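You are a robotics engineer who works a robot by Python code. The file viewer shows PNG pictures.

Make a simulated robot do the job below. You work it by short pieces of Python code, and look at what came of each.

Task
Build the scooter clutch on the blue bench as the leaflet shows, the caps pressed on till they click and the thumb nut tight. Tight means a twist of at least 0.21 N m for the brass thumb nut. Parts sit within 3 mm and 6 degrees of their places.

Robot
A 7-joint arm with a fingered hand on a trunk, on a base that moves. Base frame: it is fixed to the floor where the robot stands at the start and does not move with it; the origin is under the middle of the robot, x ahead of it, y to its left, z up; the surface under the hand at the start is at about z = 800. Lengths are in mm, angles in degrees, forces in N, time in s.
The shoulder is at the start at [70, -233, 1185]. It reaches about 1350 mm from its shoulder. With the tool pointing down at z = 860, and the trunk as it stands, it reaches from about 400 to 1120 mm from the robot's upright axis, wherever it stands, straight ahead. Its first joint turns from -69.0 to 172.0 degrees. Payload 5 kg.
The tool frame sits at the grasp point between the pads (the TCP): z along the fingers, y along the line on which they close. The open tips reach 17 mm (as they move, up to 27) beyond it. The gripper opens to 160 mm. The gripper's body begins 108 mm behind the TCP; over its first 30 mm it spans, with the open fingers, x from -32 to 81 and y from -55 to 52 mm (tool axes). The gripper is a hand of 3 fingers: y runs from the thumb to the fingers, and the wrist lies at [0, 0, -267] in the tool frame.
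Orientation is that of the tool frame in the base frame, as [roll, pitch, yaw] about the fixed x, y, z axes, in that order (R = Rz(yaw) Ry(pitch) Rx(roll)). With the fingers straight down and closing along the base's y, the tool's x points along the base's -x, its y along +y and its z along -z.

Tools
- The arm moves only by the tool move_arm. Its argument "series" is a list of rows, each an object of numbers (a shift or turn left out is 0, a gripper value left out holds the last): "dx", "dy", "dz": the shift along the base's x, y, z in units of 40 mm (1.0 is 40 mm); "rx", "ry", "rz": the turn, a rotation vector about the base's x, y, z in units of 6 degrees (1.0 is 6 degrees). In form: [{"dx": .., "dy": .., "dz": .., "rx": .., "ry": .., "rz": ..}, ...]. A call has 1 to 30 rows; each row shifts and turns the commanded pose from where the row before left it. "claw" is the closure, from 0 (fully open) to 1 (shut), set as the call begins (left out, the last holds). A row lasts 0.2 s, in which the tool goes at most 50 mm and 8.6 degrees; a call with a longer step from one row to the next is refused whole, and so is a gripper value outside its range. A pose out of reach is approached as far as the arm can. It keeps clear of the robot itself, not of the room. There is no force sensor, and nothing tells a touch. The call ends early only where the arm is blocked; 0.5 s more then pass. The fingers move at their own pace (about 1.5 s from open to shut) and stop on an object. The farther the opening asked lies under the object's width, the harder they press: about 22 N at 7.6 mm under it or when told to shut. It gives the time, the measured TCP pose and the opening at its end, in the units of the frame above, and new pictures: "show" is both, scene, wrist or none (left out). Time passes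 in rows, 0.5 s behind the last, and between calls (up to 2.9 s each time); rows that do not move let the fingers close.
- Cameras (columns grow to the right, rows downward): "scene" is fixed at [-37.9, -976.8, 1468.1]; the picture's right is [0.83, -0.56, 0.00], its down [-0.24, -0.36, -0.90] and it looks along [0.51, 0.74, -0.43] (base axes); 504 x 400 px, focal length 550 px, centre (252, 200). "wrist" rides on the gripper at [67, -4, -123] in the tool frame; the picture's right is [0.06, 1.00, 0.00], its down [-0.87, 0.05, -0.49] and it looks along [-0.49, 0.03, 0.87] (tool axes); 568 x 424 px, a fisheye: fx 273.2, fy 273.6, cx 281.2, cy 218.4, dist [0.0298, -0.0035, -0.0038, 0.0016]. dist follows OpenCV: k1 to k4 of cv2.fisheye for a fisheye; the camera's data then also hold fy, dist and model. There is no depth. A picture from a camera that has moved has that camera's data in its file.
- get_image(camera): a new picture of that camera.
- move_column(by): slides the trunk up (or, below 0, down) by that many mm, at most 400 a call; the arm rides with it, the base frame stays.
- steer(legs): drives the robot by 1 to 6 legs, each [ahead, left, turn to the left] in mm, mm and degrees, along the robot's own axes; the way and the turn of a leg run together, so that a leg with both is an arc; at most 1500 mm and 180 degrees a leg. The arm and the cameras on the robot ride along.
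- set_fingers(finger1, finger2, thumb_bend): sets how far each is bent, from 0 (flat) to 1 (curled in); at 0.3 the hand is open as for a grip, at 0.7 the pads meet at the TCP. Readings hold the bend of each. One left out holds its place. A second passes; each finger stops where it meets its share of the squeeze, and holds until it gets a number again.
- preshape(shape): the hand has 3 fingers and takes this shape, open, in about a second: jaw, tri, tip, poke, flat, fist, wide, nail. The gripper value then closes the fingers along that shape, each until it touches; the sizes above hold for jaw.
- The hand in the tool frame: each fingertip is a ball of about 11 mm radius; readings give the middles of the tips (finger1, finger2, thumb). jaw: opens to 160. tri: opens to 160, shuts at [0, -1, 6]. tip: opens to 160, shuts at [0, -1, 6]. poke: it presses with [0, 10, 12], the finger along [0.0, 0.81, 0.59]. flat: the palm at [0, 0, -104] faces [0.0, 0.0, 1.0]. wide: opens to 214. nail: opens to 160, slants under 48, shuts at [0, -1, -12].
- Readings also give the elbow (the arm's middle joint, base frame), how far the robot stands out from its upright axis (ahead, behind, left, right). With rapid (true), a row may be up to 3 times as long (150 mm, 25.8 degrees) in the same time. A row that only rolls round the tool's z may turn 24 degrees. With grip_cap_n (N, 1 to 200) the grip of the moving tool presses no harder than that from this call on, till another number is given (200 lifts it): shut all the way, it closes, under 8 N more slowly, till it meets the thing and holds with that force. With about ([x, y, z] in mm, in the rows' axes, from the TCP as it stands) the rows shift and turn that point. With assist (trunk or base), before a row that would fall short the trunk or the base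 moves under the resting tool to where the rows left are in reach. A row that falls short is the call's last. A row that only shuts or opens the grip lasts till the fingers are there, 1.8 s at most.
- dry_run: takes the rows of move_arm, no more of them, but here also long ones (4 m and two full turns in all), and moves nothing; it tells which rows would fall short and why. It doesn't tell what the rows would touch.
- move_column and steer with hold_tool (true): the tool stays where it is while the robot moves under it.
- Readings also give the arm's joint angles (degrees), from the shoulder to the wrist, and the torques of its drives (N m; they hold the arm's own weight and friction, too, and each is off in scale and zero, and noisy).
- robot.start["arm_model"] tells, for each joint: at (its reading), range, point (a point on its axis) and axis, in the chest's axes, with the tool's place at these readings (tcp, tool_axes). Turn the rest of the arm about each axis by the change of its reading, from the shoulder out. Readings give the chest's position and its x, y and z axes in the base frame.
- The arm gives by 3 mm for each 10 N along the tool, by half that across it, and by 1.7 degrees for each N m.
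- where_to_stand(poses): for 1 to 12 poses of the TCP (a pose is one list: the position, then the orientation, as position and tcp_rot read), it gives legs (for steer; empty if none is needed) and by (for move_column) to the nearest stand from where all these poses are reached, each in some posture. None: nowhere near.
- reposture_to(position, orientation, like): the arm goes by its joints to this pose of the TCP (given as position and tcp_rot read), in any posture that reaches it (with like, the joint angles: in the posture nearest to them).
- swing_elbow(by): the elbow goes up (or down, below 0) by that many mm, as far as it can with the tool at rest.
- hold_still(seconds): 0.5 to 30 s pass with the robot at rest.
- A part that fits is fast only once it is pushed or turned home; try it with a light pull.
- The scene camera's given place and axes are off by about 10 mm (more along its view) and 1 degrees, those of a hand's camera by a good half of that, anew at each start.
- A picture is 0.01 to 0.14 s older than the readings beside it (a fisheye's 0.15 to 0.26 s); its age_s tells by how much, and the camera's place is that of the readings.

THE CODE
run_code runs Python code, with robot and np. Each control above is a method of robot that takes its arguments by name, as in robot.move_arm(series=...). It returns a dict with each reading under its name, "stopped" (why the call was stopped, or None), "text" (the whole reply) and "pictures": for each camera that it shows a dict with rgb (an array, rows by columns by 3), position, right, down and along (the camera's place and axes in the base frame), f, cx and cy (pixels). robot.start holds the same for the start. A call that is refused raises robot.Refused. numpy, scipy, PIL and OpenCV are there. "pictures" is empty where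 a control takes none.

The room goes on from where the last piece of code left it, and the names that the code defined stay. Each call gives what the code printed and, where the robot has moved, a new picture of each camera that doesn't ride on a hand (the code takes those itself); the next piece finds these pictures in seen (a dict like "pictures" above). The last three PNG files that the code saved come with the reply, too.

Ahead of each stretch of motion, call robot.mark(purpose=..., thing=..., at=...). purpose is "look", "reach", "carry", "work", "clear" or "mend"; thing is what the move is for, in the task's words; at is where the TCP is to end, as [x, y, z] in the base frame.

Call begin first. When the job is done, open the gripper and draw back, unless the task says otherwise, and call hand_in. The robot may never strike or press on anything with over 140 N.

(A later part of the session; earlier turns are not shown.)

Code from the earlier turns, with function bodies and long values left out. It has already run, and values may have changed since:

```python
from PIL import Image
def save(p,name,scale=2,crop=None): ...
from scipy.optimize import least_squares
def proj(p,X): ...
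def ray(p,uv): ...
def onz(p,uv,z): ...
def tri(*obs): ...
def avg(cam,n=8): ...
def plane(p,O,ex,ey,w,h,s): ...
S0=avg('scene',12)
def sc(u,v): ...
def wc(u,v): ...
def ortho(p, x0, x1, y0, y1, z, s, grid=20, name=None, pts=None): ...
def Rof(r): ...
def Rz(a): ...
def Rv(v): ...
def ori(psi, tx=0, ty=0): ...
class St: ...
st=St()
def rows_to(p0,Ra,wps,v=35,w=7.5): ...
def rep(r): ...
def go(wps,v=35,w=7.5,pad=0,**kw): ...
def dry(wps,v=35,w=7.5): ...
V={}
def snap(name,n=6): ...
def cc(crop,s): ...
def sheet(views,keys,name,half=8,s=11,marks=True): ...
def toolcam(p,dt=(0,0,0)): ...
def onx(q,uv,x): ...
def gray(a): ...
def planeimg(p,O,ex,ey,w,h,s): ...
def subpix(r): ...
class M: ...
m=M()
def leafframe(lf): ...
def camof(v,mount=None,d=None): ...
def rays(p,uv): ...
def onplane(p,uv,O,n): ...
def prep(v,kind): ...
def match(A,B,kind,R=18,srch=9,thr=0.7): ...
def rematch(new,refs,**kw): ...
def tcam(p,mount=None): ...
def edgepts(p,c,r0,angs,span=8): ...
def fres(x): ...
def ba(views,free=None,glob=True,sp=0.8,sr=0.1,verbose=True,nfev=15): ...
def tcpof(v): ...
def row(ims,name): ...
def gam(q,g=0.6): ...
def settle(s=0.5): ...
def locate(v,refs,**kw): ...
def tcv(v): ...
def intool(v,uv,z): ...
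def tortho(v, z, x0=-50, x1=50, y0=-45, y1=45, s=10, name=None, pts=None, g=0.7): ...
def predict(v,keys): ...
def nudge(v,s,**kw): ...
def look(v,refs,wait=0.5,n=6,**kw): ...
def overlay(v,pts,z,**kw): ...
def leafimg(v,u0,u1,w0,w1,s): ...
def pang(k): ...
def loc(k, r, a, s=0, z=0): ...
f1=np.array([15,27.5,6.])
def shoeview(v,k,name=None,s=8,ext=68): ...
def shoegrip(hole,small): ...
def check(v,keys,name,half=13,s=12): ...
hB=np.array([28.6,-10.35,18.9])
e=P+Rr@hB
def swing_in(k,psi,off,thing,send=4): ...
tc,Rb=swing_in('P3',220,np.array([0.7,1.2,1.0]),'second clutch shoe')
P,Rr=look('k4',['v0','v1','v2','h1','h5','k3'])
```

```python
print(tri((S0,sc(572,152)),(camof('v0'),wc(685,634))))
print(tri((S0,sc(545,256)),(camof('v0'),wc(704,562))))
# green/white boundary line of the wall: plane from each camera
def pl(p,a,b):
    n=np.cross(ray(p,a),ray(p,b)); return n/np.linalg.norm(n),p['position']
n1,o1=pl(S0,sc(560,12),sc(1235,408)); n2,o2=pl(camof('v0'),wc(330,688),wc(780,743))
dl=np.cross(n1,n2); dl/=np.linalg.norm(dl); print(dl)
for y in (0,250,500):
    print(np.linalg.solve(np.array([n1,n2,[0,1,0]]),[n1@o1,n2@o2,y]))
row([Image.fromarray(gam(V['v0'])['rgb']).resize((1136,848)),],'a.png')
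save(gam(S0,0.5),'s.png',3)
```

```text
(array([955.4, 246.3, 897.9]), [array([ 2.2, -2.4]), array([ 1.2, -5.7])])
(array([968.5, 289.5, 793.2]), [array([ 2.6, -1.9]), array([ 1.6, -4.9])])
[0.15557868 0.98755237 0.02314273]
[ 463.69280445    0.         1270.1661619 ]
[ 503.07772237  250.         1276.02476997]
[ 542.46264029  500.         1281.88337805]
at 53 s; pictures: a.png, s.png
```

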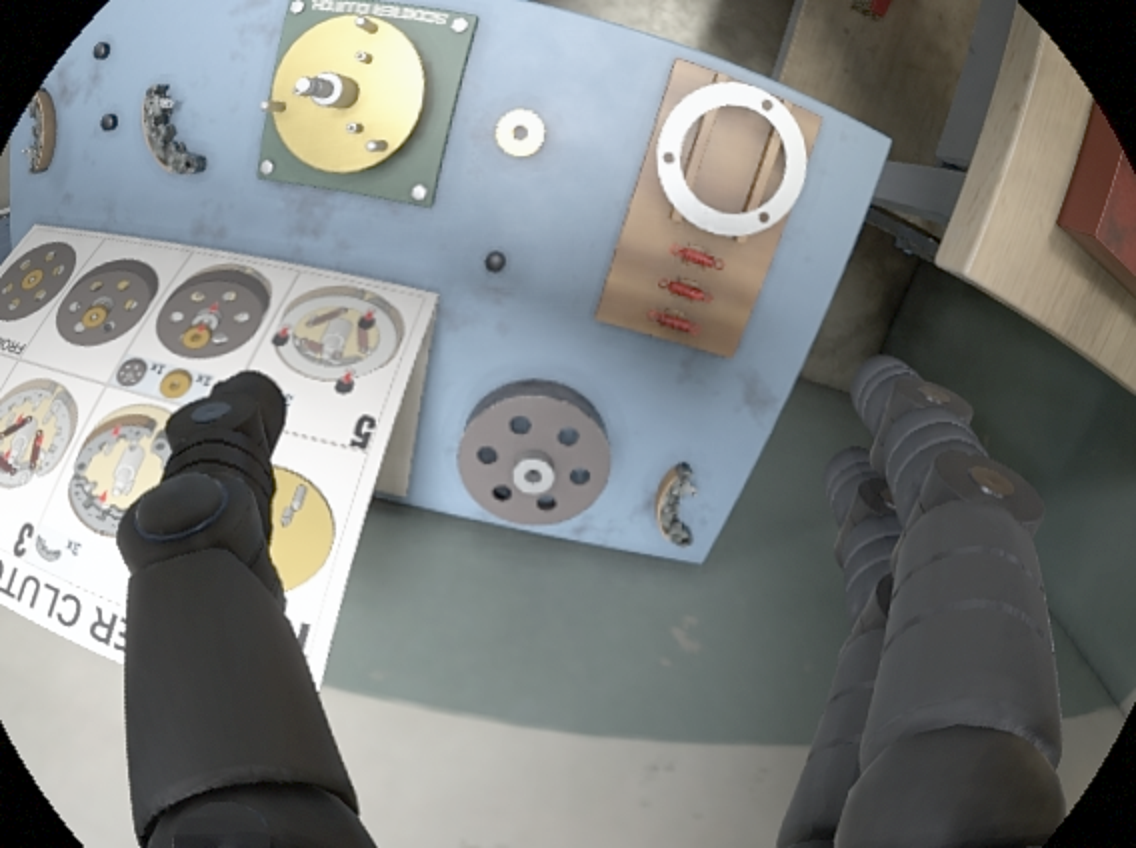

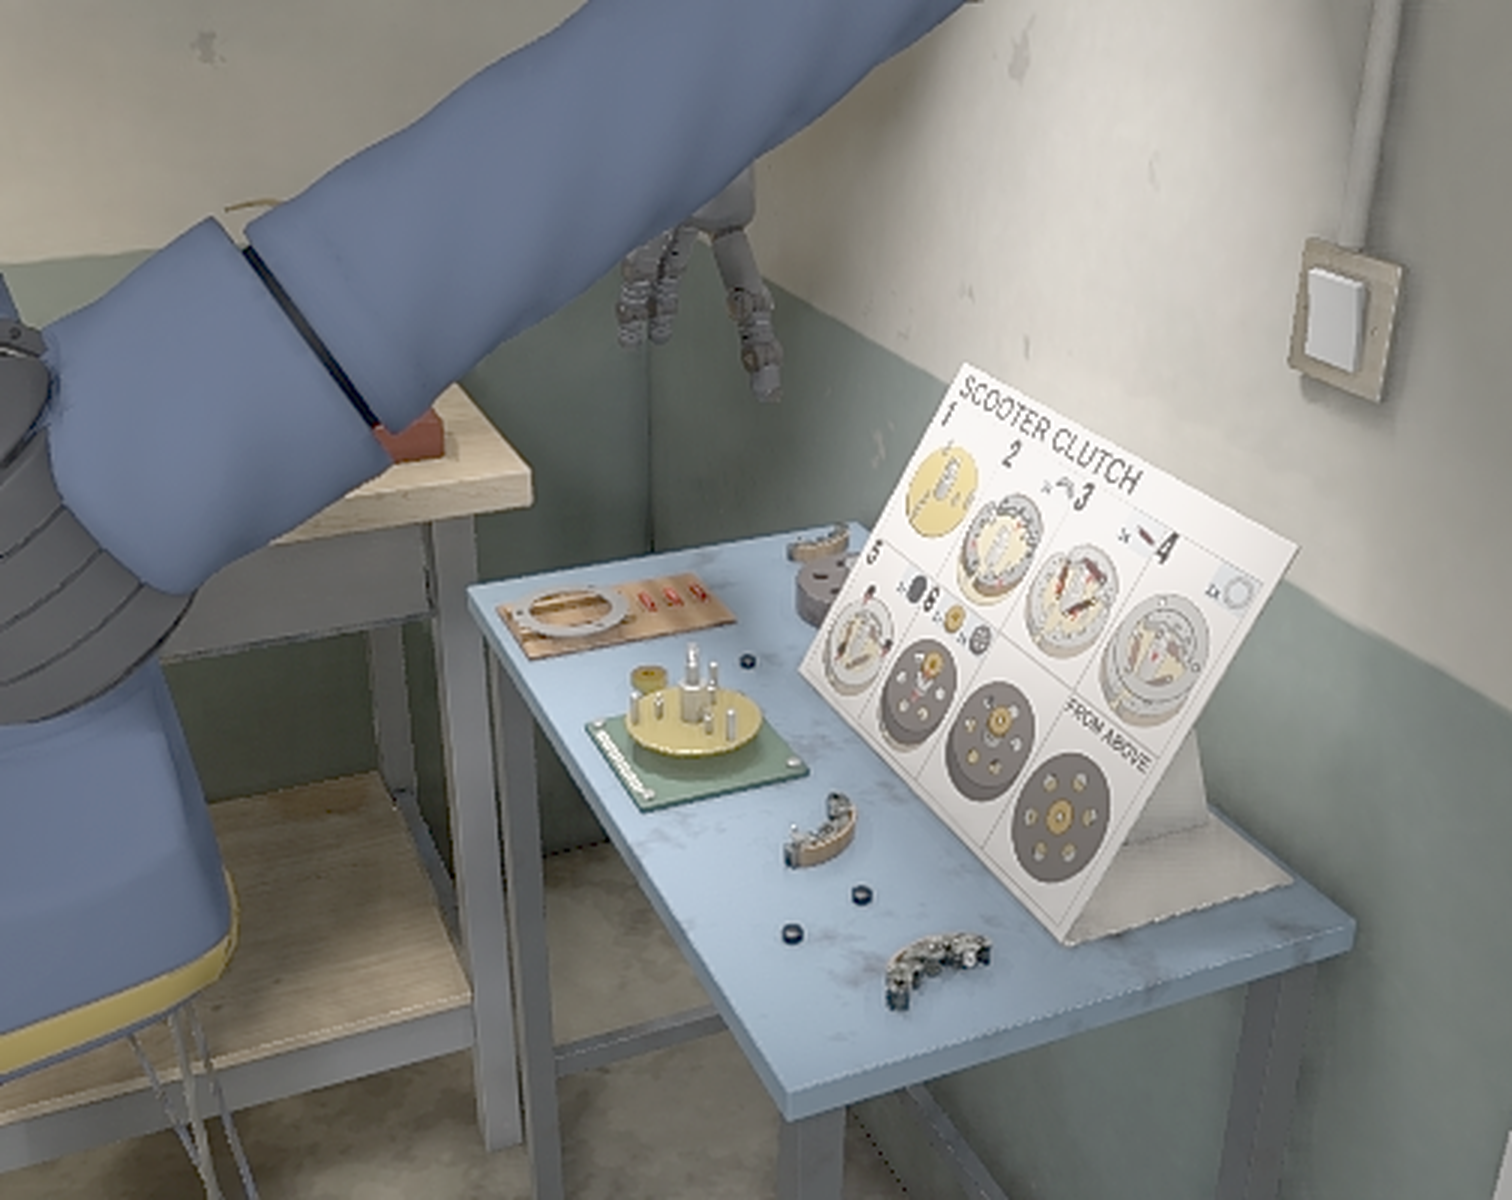

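```python
q0=camof('v0')
tc_=lambda uv,z: onz(q0,wc(*uv),z)
Xs=[m.L['S'],m.L['P1'],m.L['P2'],m.L['P3'],m.L['b1'],m.L['b2'],m.L['b3'],tc_((891,140),798.8),tc_((704,562),798.8),onz(camof('v3b'),np.array([460,851])/2.5-.3,798.8),tc_((438,293),800),onz(camof('v3b'),np.array([615,590])/2.5-.3,800)]
Us=[sc(322,421),sc(351,445),sc(245,486),sc(376,510),sc(263,619),sc(198,524),sc(458,576),sc(24,343),sc(545,256),sc(1206,786),sc(465,457),sc(820,820)]
def scam(x,p=S0):
    q=dict(p); q['position']=S0['position']+x[:3]
    for k in('right','down','along'): q[k]=Rv(x[3:])@S0[k]
    return q
r=least_squares(lambda x: np.r_[(proj(scam(x),np.array(Xs))-np.array(Us)).ravel()/0.4,x[:3]/12,x[3:]/1],np.zeros(6),loss='soft_l1'); SX=r.x; print(SX.round(2),(r.fun[:24]*0.4).round(1)); print(np.round(Xs,1))
S1=scam(SX); nW=np.array([0.979,-0.204,0])
X,res=tri((S1,sc(572,152)),(q0,wc(685,634))); print('stain',X,res,X@nW)
for uv in[(860,1120),(905,1190)]:
    X=onz(S1,np.array(uv)/3-.33,0); print('floor',X,X@nW)
for uv in[(812,381),(848,392)]:
    X=onz(q0,wc(*uv),0); print('floor w',X,X@nW)
print('table',Xs[8]@nW,Xs[9]@nW)
n1,o1=pl(S1,np.array([775,280])/3,np.array([1500,712])/3); n2,o2=pl(q0,wc(330,688),wc(780,743))
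dl=np.cross(n1,n2); print(dl/np.linalg.norm(dl))
for y in (0,250): X=np.linalg.solve(np.array([n1,n2,[0,1,0]]),[n1@o1,n2@o2,y]); print(X,X@nW)
ims=[]
for p in (S1,q0,camof('v1')):
    ims.append(Image.fromarray(plane(gam(p,0.5),nW*900+np.array([0.204,0.979,0])*600+[0,0,1050],[-0.204,-0.979,0],[0,0,-1],300,300,1.8)))
row(ims,'a.png')
```

```text
[-3.82 -7.98  8.58  0.29 -0.03 -0.8 ] [ 0.   0.1 -0.1  0.1  0.1  0.2 -0.5 -0.5  0.4 -0.2  0.1 -0.4 -0.3 -0.2  0.2  0.2 -2.  -0.2  0.8  0.   0.2  0.8 -0.4  0.3]
[[ 573.7  -20.1  895.7]
 [ 611.1    6.9  857.2]
 [ 531.5   -1.3  857.2]
 [ 578.6  -66.1  857.2]
 [ 502.7  -66.3  810.4]
 [ 527.8   51.   810.4]
 [ 619.7  -91.4  810.4]
 [ 567.6  372.2  798.8]
 [ 976.7  286.6  798.8]
 [ 820.8 -466.2  798.8]
 [ 721.1   36.8  800. ]
 [ 636.4 -372.9  800. ]]
stain [976.  248.2 896. ] [array([-0.5,  0.6]), array([-0.3,  1.3])] 904.8712
floor [977.16786015 243.11384039   0.        ] 907.0521116437719
floor [948.17882331 120.34741042   0.        ] 903.7161962996025
floor w [1095.58900443  794.83775079    0.        ] 910.4347341739234
floor w [1117.46963906  911.73565187    0.        ] 908.0087036556062
table 897.7119635754487 898.6844937551334
[ 0.45029193  0.87821328 -0.16117883]
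[ 915.56812275    0.         1006.86899694] 896.3411921677136
[1043.75222836  250.          960.98639805] 970.8334315656715
at 53 s; pictures: a.png
```

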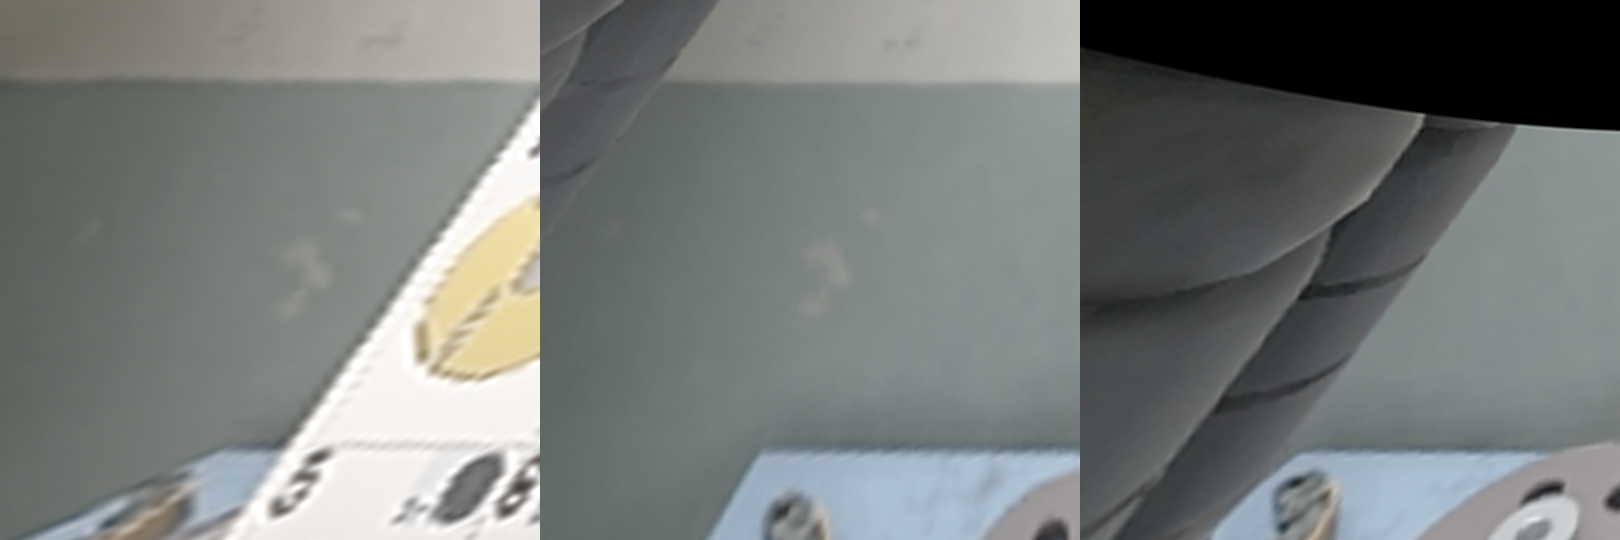

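```python
def lean(psi,th): return ori(psi,0,th)
print((lean(194,13)@[93,0,-140])@nW,(lean(194,-13)@[93,0,-140])@nW)
TH=13 if (lean(194,13)@[93,0,-140])@nW<(lean(194,-13)@[93,0,-140])@nW else -13
GC,psiC=shoegrip((933.5,254),(871.5,239.5)); print(GC,psiC,TH)
RC=lean(psiC,TH)
w1=[(st.p+[-5,-4,3],st.R),(st.p+[-8,-6,45],ori(218)),([520,40,925],ori(210)),([690,190,905],ori(196)),([730,215,875],ori(194))]
w2=[([860,232,880],lean(194,TH)),(GC+[0,0,32],RC),(GC,RC)]
dry(w1+w2,v=45,w=8.4)
R1=lean(-58,TH); T1=m.L['P1']-R1@np.array([28,-10.5,22]); print(T1)
dry([w1[2],w2[0],w2[2],(GC+[0,0,50],RC),([800,200,925],lean(150,TH)),([720,130,925],lean(70,TH)),([660,40,925],lean(0,TH)),(T1+[0,0,30],R1),(T1-[0,0,27],R1)],v=1000,w=30)
```

```text
53.244491033767 109.96789825892847
[907.21790702 236.80518716 817.9       ] 193.66323248969948 13
every row is in reach
fingertips at the last pose, as now bent (base frame): [[930.0, 214.0, 815.0], [901.0, 208.0, 809.0], [901.0, 267.0, 814.0]]
[637.09099573 -14.8205217  872.29229672]
every row is in reach
fingertips at the last pose, as now bent (base frame): [[653.0, 15.0, 843.0], [668.0, -10.0, 836.0], [611.0, -29.0, 841.0]]
at 53 s; pictures: scene
```

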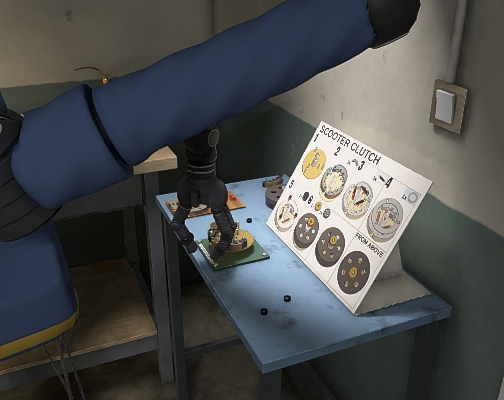

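```python
robot.mark(purpose='reach',thing='third clutch shoe',at=[730,215,875])
go(w1,v=36,w=8.4,claw=0.72)
P,Rr=look('s1',['v0','v1','v2','h1','k1']); print(P, st.last['elbow'])
save(gam(V['s1'],0.8),'w.png',2.5)
ortho(camof('s1'),665,745,185,255,811,14,10,'a.png')
```

```text
t 56.6 pos [731.8 216.1 875.6] err [1.8 1.1 0.6] roterr [0.29 0.07 0.2 ] gap 45.0 stop None
   j [112.2, -2.6, -114.4, 88.5, -64.9, 22.7, -102.8] tq [65.9, 3.92, 13.95, -12.5, -0.15, -0.97, 0.15] tips [[14.8, 33.5, 5.6], [-14.7, 32.5, 7.5], [0.2, -33.7, 5.3]]
t 57.1 pos [732.1 215.9 875.5] err [2.1 0.9 0.5] roterr [0.19 0.05 0.4 ] gap 45.0 stop None
   j [112.3, -2.5, -114.4, 88.6, -64.8, 22.6, -102.8] tq [66.5, 3.38, 14.24, -13.37, -0.04, -0.81, 0.13] tips [[14.8, 33.5, 5.6], [-14.7, 32.5, 7.5], [0.2, -33.7, 5.3]]
{('s1', 'v0', 't'): 9, ('s1', 'v1', 't'): 2, ('s1', 'v2', 't'): 7, ('s1', 'h1', 't'): 4, ('s1', 'k1', 't'): 1, ('s1', 'v0', 'l'): 11, ('s1', 'v1', 'l'): 10, ('s1', 'v2', 'l'): 10, ('s1', 'h1', 'l'): 7}
s1 d [ 0.01  0.82 -0.58  0.07  0.12  0.12] sd [0.15 0.14 0.1  0.03 0.05 0.01] | tcp-cmd [ 0.2  -0.12 -1.11] [0.23 0.14 0.31]
{'s1-v0t': (9, 0.14), 's1-v1t': (2, 0.3), 's1-v2t': (7, 0.12), 's1-h1t': (4, 0.06), 's1-k1t': (1, 0.49), 's1-v0l': (11, 0.05), 's1-v1l': (10, 0.08), 's1-v2l': (10, 0.08), 's1-h1l': (7, 0.04)}
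[730.19672602 214.87563647 873.88966966] [593.6, -173.7, 1386.3]
at 57 s; pictures: scene, w.png, a.png
```

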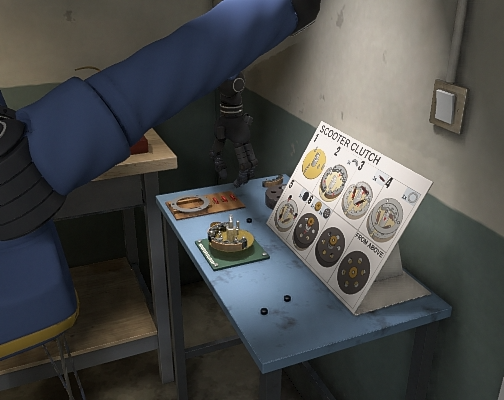

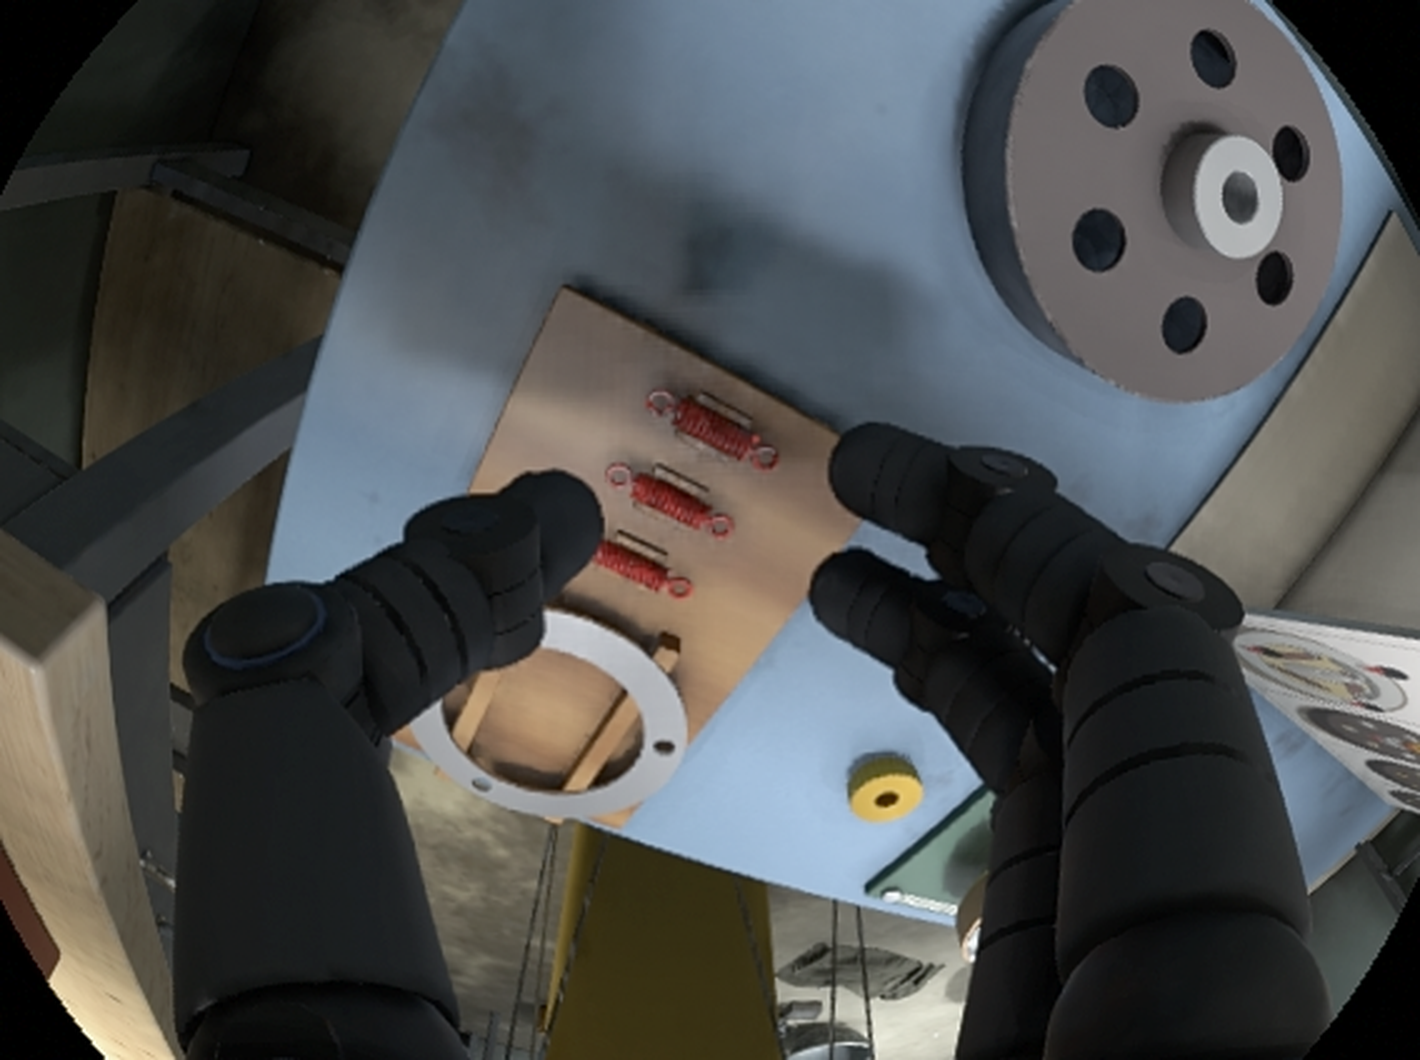

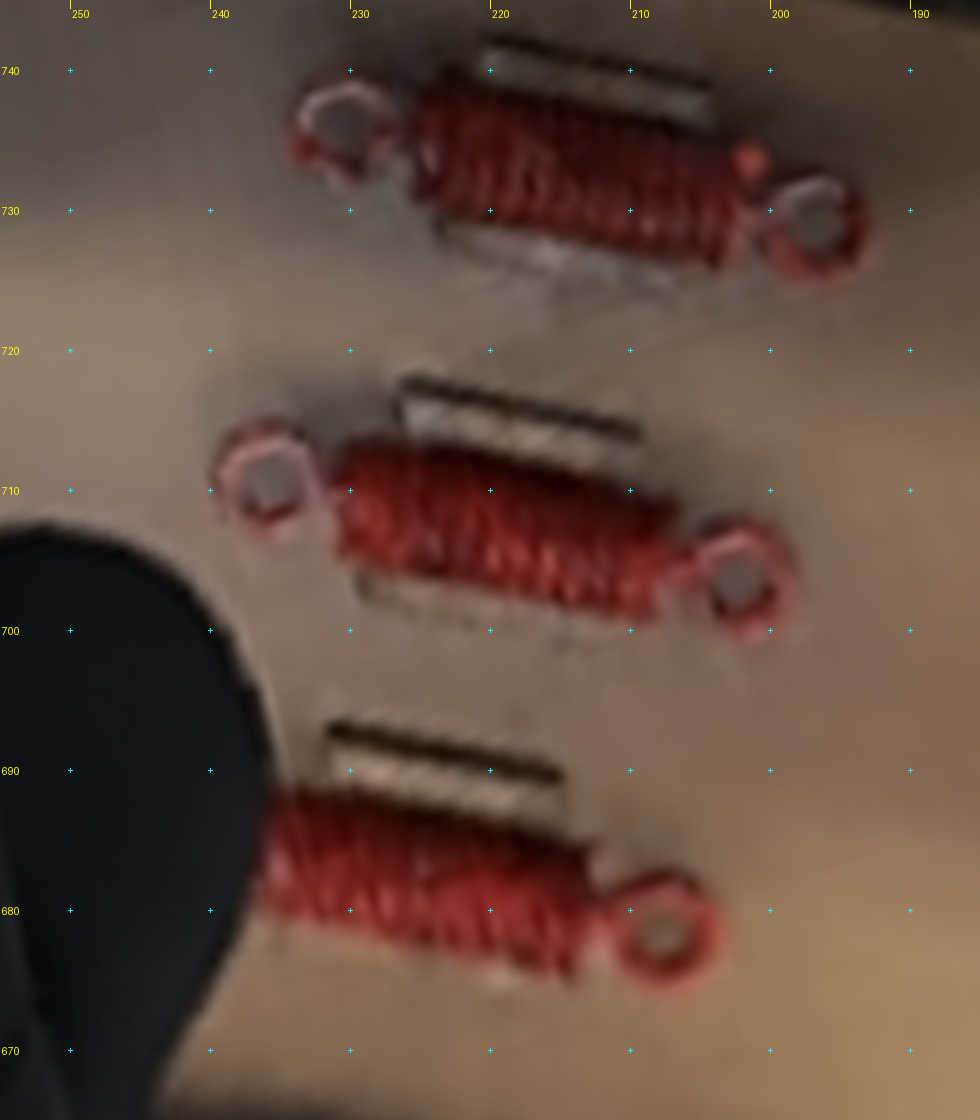

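```python
robot.mark(purpose='reach',thing='third clutch shoe',at=(GC+[0,0,32]).tolist())
go([([850,230,876],lean(194,TH)),(GC+[-4,0,36],RC),(GC+[-2,0,32],RC)],v=32)
P,Rr=look('g6',['v0','v1','s1','k1']); print(P, st.last['elbow'])
save(gam(V['g6'],0.8),'w.png',2.5)
ortho(gam(camof('g6')),850,950,210,275,816.4,10,10,'a.png')
```

```text
t 59.1 pos [907.4 239.6 851. ] err [2.2 2.8 1.1] roterr [-0.02  0.1   0.24] gap 45.0 stop None
   j [108.2, -8.1, -121.1, 68.4, -58.7, 16.8, -113.7] tq [73.46, 4.0, 11.33, -13.49, -0.02, -1.44, 0.2] tips [[14.8, 33.5, 5.6], [-14.7, 32.5, 7.5], [0.2, -33.7, 5.3]]
t 59.6 pos [907.3 239.6 851. ] err [2.1 2.8 1.1] roterr [-0.02  0.1   0.24] gap 45.0 stop None
   j [108.2, -8.0, -121.1, 68.4, -58.7, 16.8, -113.6] tq [74.63, 4.27, 10.84, -14.73, 0.02, -1.4, 0.09] tips [[14.8, 33.5, 5.6], [-14.7, 32.5, 7.5], [0.2, -33.7, 5.3]]
{('g6', 'v0', 't'): 8, ('g6', 'v1', 't'): 2, ('g6', 's1', 't'): 4, ('g6', 'k1', 't'): 4}
g6 d [-0.69  0.54  0.02  0.12  0.02  0.01] sd [0.32 0.34 0.38 0.06 0.09 0.06] | tcp-cmd [ 1.63  3.04 -0.69] [0.01 0.18 0.21]
{'g6-v0t': (8, 0.09), 'g6-v1t': (2, 0.1), 'g6-s1t': (4, 0.22), 'g6-k1t': (4, 0.22)}
[906.84893952 239.84850068 849.20747891] [598.5, -122.9, 1336.9]
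at 60 s; pictures: scene, w.png, a.png
```

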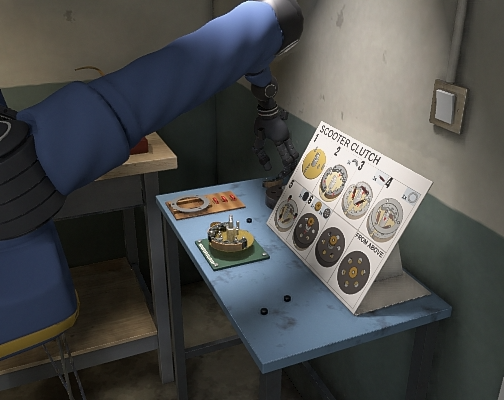

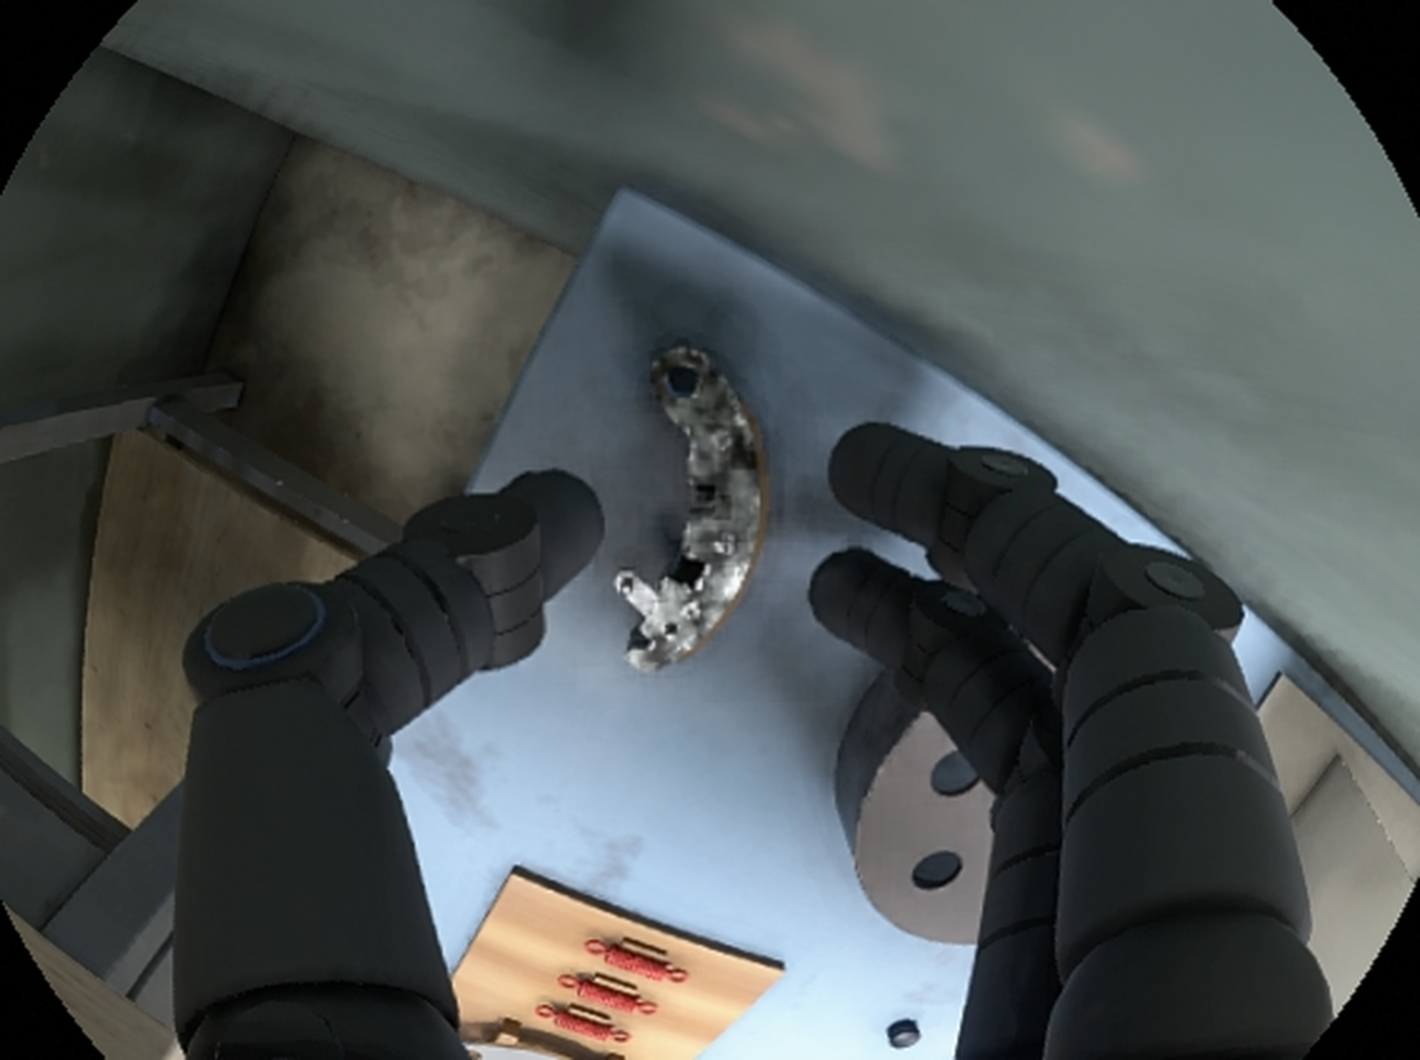

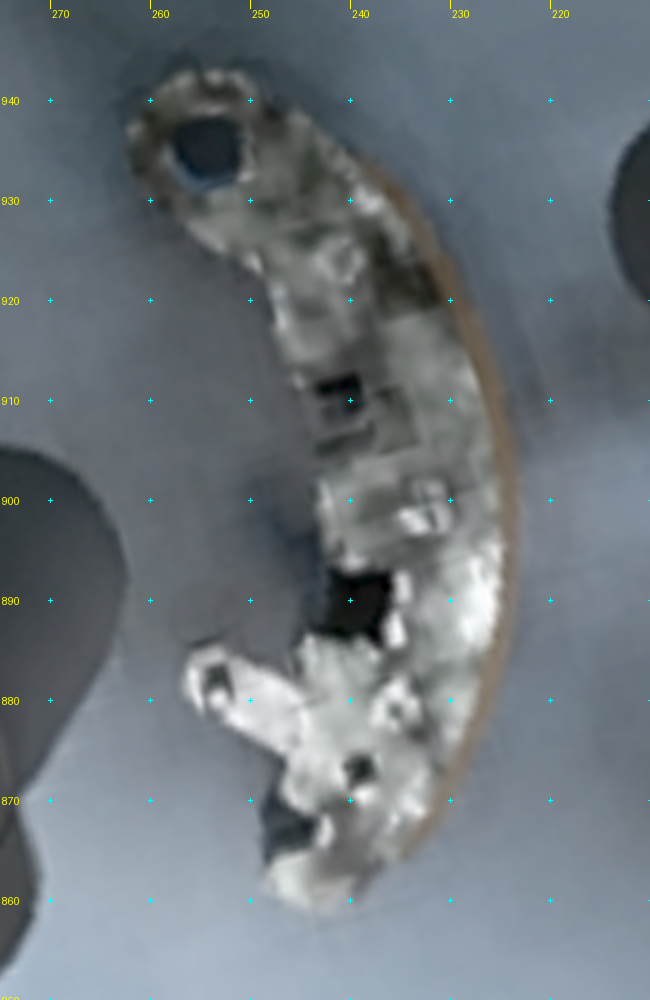

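```python
GC,psiC=shoegrip((934.9,254.3),(873.2,239.1)); RC=lean(psiC,TH); GC[2]=818.9; GC-=0.9*ori(psiC)[:,0]; print(GC,psiC)
robot.mark(purpose='reach',thing='third clutch shoe',at=GC.tolist())
go((st.p+GC-P,RC),v=12)
r=st.last
if abs(r['position'][2]-st.p[2])<4:
    go((st.p,st.R),claw=1.0,pad=3)
    P,Rr=look('g7',['v0','s1','g6','k1']); print(P)
    ortho(gam(camof('g7')),850,950,210,275,816.4,10,10,'a.png')
```

```text
[907.95070162 236.57331624 818.9       ] 194.339426678858
t 60.7 pos [908.5 235.7 822.1] err [2.2 2.2 2.5] roterr [ 0.12 -0.07 -0.02] gap 45.0 stop None
   j [106.5, -7.6, -121.9, 68.9, -57.2, 15.0, -113.9] tq [67.93, -1.99, 8.35, -12.64, 0.23, -1.49, 0.28] tips [[14.8, 33.5, 5.6], [-15.0, 32.3, 5.4], [0.2, -33.7, 5.3]]
t 63.0 pos [908.6 234.2 821.8] err [2.3 0.7 2.2] roterr [-0.09 -0.02  0.04] gap 16.7 stop None
   j [106.5, -7.7, -122.0, 68.6, -57.4, 15.2, -114.0] tq [69.22, 0.38, 11.46, -11.84, 0.42, -0.9, 0.31] tips [[15.1, 16.6, 6.4], [-15.9, 15.6, 5.1], [0.1, -20.0, 3.6]]
t 63.5 pos [908.5 234.2 822. ] err [2.2 0.7 2.4] roterr [-0.   -0.    0.06] gap 16.9 stop None
   j [106.5, -7.7, -121.9, 68.7, -57.3, 15.1, -114.0] tq [68.49, 1.2, 10.42, -13.48, 0.32, -0.68, 0.07] tips [[15.1, 16.6, 6.4], [-15.5, 16.1, 6.1], [-0.3, -19.0, 4.3]]
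{('g7', 'v0', 't'): 2, ('g7', 's1', 't'): 2, ('g7', 'g6', 't'): 5, ('g7', 'k1', 't'): 2}
g7 d [-0.14 -0.46  0.09 -0.05 -0.01 -0.03] sd [0.39 0.35 0.43 0.09 0.09 0.08] | tcp-cmd [1.78 0.2  1.71] [-0.11 -0.01 -0.07]
{'g7-v0t': (2, 0.08), 'g7-s1t': (2, 0.33), 'g7-g6t': (5, 0.17), 'g7-k1t': (2, 0.34)}
[908.09897814 233.73356303 821.29960788]
at 63 s; pictures: scene, a.png
```

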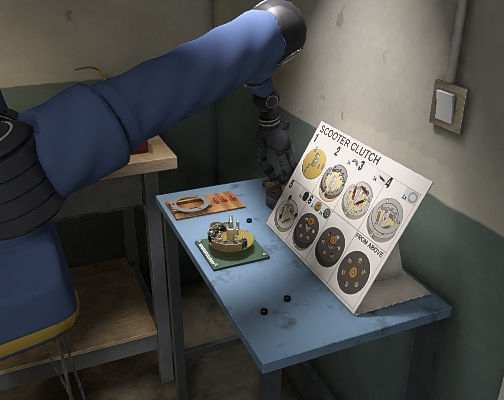

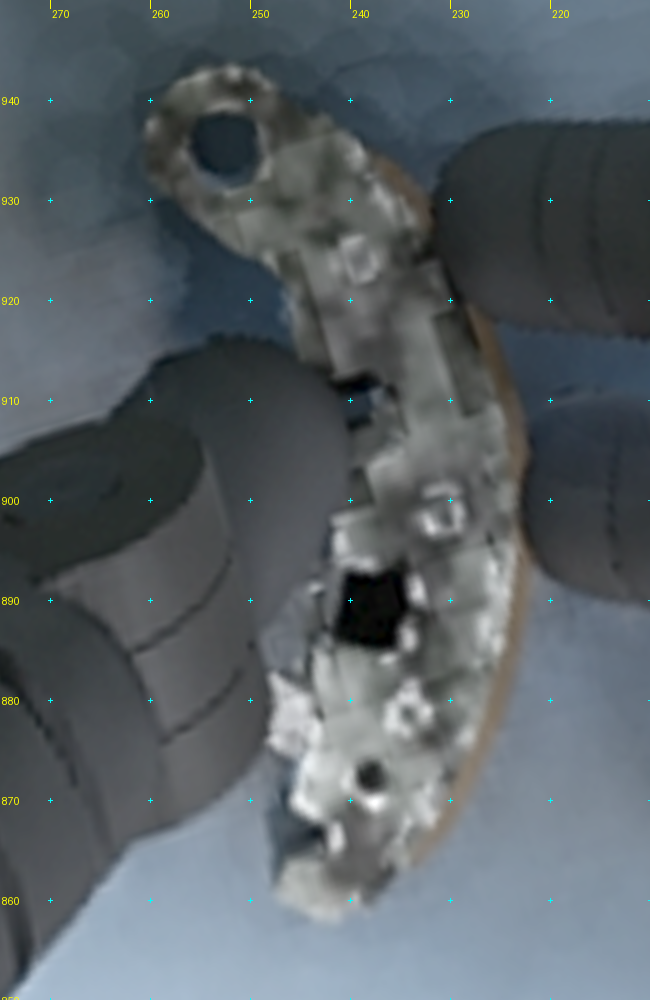

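```python
def virt(v,ref): q=camof(ref); q['rgb']=V[v]['rgb']; return q
robot.mark(purpose='carry',thing='third clutch shoe',at=(st.p+[-25,0,50]).tolist())
go([(st.p+[-1,0,8],st.R),(st.p+[-6,0,25],st.R),(st.p+[-25,0,50],st.R)],v=16)
P,Rr=look('g8',['v0','s1','g6','k1'])
row([ortho(gam(virt(v,'g7')),850,950,210,275,816.4,10,10) for v in('g7','g8')],'a.png')
```

```text
t 64.9 pos [881.1 234.4 869.2] err [-0.2  0.9 -0.4] roterr [ 0.24 -0.15  0.01] gap 14.8 stop None
   j [110.7, -6.0, -120.0, 74.4, -58.5, 15.7, -110.7] tq [73.49, 2.21, 12.76, -15.02, 0.17, -1.61, 0.37] tips [[15.4, 12.2, 4.3], [-15.0, 16.9, 6.9], [-0.1, -17.9, 4.1]]
t 65.4 pos [881.2 234.5 869.1] err [-0.1  1.  -0.5] roterr [ 0.21 -0.05  0.01] gap 14.8 stop None
   j [110.7, -6.1, -120.0, 74.4, -58.5, 15.8, -110.8] tq [72.53, 3.72, 13.3, -14.14, -0.1, -1.43, 0.13] tips [[15.4, 12.2, 4.3], [-15.0, 16.9, 6.9], [-0.1, -17.9, 4.1]]
{('g8', 'g6', 't'): 2}
g8 d [-0.63  0.94  0.38  0.05  0.05 -0.04] sd [0.57 0.4  0.68 0.09 0.09 0.1 ] | tcp-cmd [ 0.15  0.78 -1.16] [ 0.14  0.01 -0.04]
{'g8-g6t': (2, 0.03)}
at 65 s; pictures: scene, a.png
```

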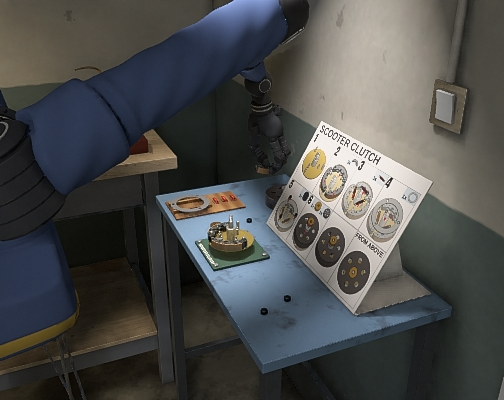

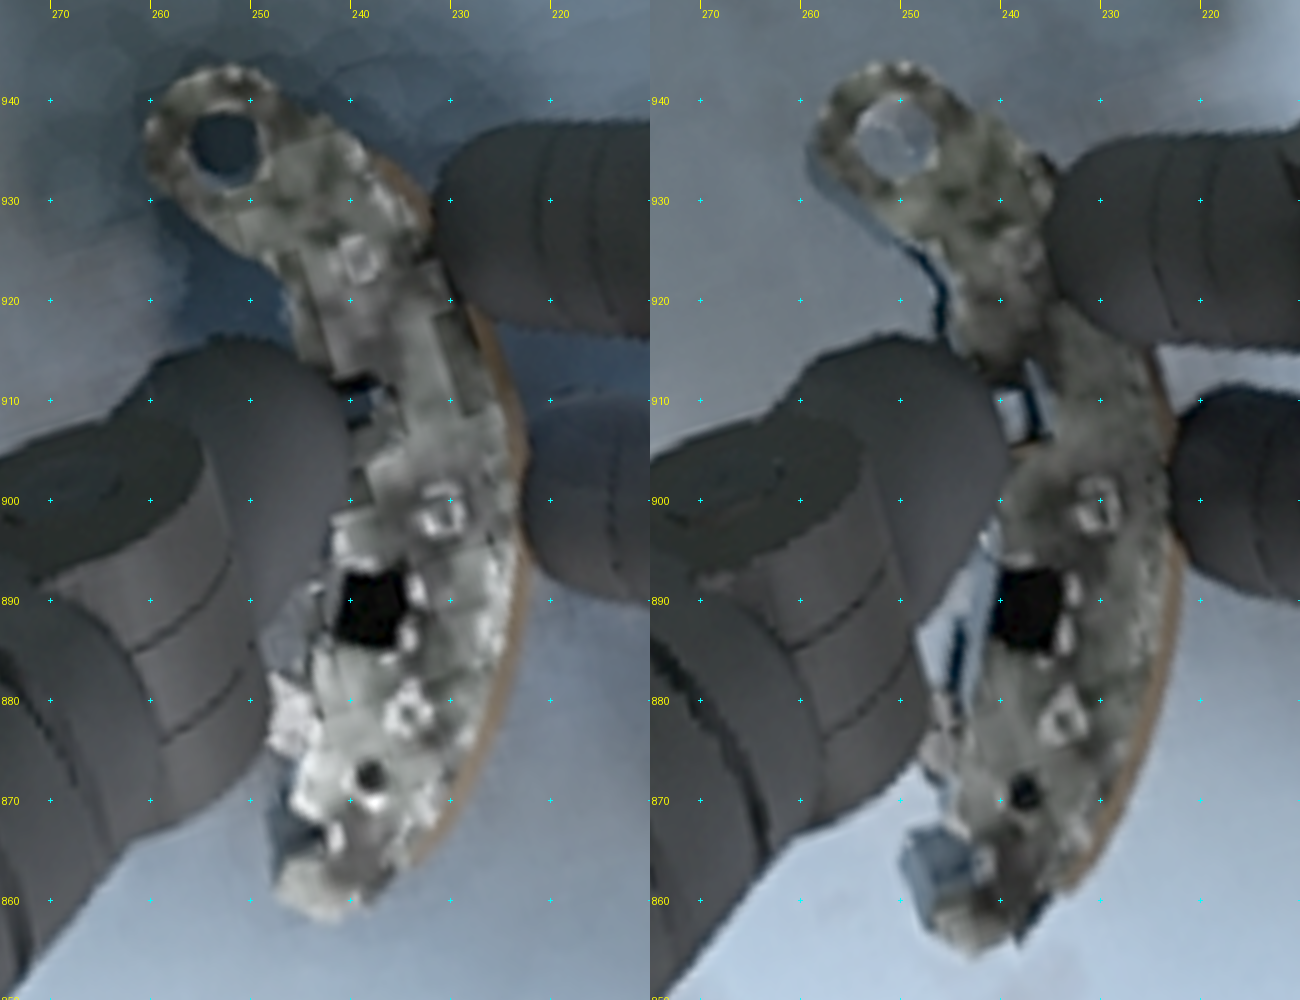

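```python
robot.mark(purpose='mend',thing='third clutch shoe',at=[855,248,823])
go([(np.array([862,244,850.]),st.R),(np.array([855,247,835.]),st.R)],v=14)
go((np.array([855,247,822.5]),st.R),v=5)
go((st.p,st.R),claw=0.72,pad=1)
go((st.p+[0,0,3],ori(194.3)),w=5)
P,Rr=look('g9',['v0','s1','g6','k1']); print(P)
ortho(gam(camof('g9')),800,900,215,290,816.4,10,10,'a.png')
```

```text
t 66.7 pos [855.6 247.7 834.2] err [ 0.6  0.7 -0.8] roterr [ 0.12 -0.07 -0.02] gap 14.3 stop None
   j [108.9, -6.7, -119.8, 77.1, -57.9, 12.5, -107.9] tq [72.84, 5.8, 14.63, -12.6, 0.35, -1.83, 0.27] tips [[15.3, 11.5, 4.9], [-15.0, 16.9, 6.9], [-0.1, -17.9, 4.1]]
t 67.6 pos [856.9 249.8 826.3] err [1.9 2.8 3.8] roterr [ 0.26 -0.24  0.01] gap 14.2 stop None
   j [108.2, -6.9, -120.1, 76.7, -57.5, 12.0, -107.9] tq [66.51, 1.1, 11.02, -12.51, 0.22, -1.01, 0.29] tips [[14.9, 11.1, 4.5], [-15.0, 16.9, 6.9], [-0.1, -17.9, 4.1]]
t 69.0 pos [856.6 249.6 823.5] err [1.6 2.6 1. ] roterr [ 0.19  0.05 -0.09] gap 44.5 stop None
   j [108.1, -7.0, -120.2, 76.6, -57.5, 12.1, -108.0] tq [71.36, 3.49, 12.88, -12.16, -0.06, -1.23, 0.46] tips [[15.4, 33.2, 5.9], [-14.6, 32.9, 6.5], [0.8, -34.1, 6.2]]
t 70.7 pos [856.6 249.3 826.2] err [1.6 2.3 0.7] roterr [0.1  0.02 0.1 ] gap 44.5 stop None
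   j [106.6, -12.0, -122.6, 62.9, -63.9, 30.2, -117.1] tq [71.1, 3.49, 10.78, -12.54, -0.17, -0.88, 0.39] tips [[15.4, 33.2, 5.9], [-14.6, 32.9, 6.5], [0.8, -34.1, 6.2]]
t 71.2 pos [856.5 249.2 825.9] err [1.5 2.2 0.4] roterr [0.1  0.02 0.1 ] gap 44.5 stop None
   j [106.6, -12.0, -122.6, 62.9, -63.9, 30.2, -117.1] tq [72.97, 3.46, 11.11, -12.38, -0.1, -0.86, 0.31] tips [[15.4, 33.2, 5.9], [-14.6, 32.9, 6.5], [0.8, -34.1, 6.2]]
{('g9', 'v0', 't'): 2, ('g9', 'g6', 't'): 2}
g9 d [-0.67  0.69  0.8   0.02  0.07 -0.04] sd [0.33 0.31 0.28 0.09 0.09 0.07] | tcp-cmd [-0.35  0.94 -0.19] [0.04 0.12 0.02]
{'g9-v0t': (2, 0.03), 'g9-g6t': (2, 0.13)}
[854.65116345 247.93656209 825.31452553]
at 71 s; pictures: scene, a.png
```

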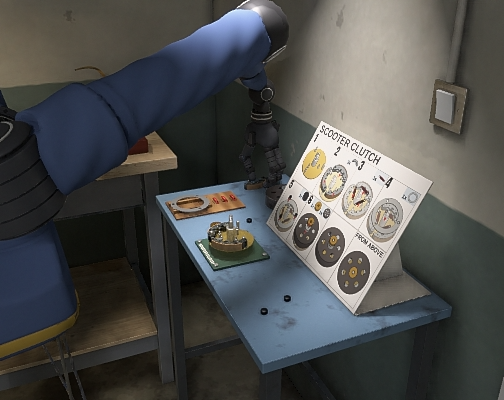

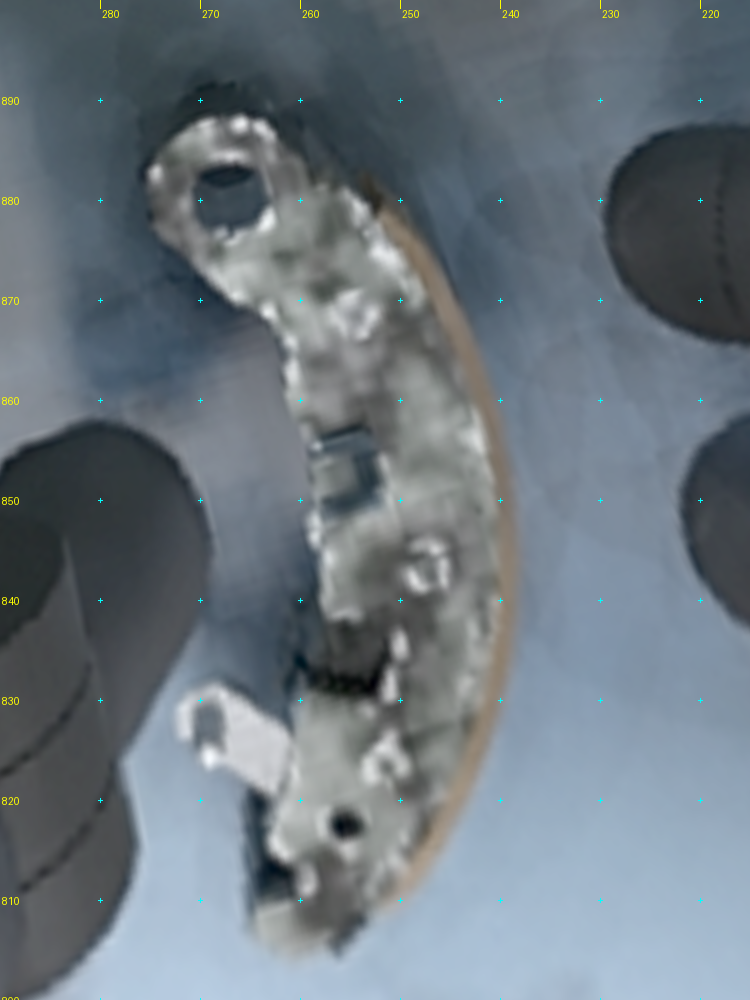

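```python
GC,psiC=shoegrip((880.2,266.8),(817.7,255.5)); GC[2]=817.8; print(GC,psiC)
robot.mark(purpose='mend',thing='third clutch shoe',at=GC.tolist())
go((st.p+GC-P,ori(psiC)),v=8)
go((st.p,st.R),claw=1.0,pad=4)
P,Rr=look('g10',['v0','s1','g6','g9']); print(P)
zT=(Rr.T@(np.array([880.2,266.8,816.4])-P))[2]; print(zT)
tortho('g10',zT,-50,45,-35,25,11,name='a.png')
R1=ori(-58); T1=m.L['P1']+[0,0,5]-R1@np.array([28.7,-10.6,19]); print(T1)
wp=[(st.p+[0,0,35],st.R),([800,225,915],ori(150)),([735,165,925],ori(80)),([675,95,925],ori(10)),(T1+[0,10,35],ori(-52)),(T1+[0,0,12],R1)]
dry(wp,v=400,w=20)
```

```text
[853.07751887 250.96393302 817.8       ] 190.7483656454063
t 72.0 pos [854.2 249.7 818.6] err [ 0.8 -0.3  0.6] roterr [0.14 0.33 0.05] gap 44.5 stop None
   j [105.7, -12.1, -122.1, 62.3, -64.5, 29.6, -114.0] tq [71.04, 0.89, 10.3, -12.85, -0.11, -0.51, 0.27] tips [[15.4, 33.2, 5.9], [-14.6, 32.9, 6.5], [0.8, -34.1, 6.2]]
t 73.5 pos [854.3 249.6 819. ] err [ 0.9 -0.4  1. ] roterr [0.04 0.31 0.05] gap 15.4 stop None
   j [105.7, -12.1, -122.1, 62.3, -64.5, 29.5, -114.0] tq [70.08, 2.91, 11.44, -13.26, -0.17, -0.92, 0.17] tips [[15.2, 17.3, 7.7], [-14.2, 18.4, 6.5], [0.4, -20.6, 4.9]]
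t 74.0 pos [854.2 249.8 818.1] err [ 0.8 -0.2  0.1] roterr [0.04 0.31 0.05] gap 15.9 stop None
   j [105.7, -12.1, -122.1, 62.3, -64.5, 29.5, -114.0] tq [73.09, 2.66, 10.4, -14.34, -0.15, -1.13, 0.25] tips [[14.9, 16.8, 6.1], [-14.9, 18.2, 5.0], [0.4, -18.2, 3.1]]
{('g10', 'v0', 't'): 3, ('g10', 's1', 't'): 1, ('g10', 'g6', 't'): 2, ('g10', 'g9', 't'): 4}
g10 d [-1.   -0.07 -0.31 -0.01  0.04 -0.03] sd [0.28 0.27 0.21 0.09 0.08 0.05] | tcp-cmd [ 0.34  0.24 -0.76] [0.06 0.22 0.06]
{'g10-v0t': (3, 0.07), 'g10-s1t': (1, 1.72), 'g10-g6t': (2, 0.17), 'g10-g9t': (4, 0.05)}
[853.767214   250.27204053 817.22871265]
0.7436367813212883
[635.30450459 -11.77283024 881.15478481]
every row is in reach
fingertips at the last pose, as now bent (base frame): [[642.0, 10.0, 887.0], [660.0, -14.0, 887.0], [621.0, -20.0, 890.0]]
at 74 s; pictures: scene, a.png
```

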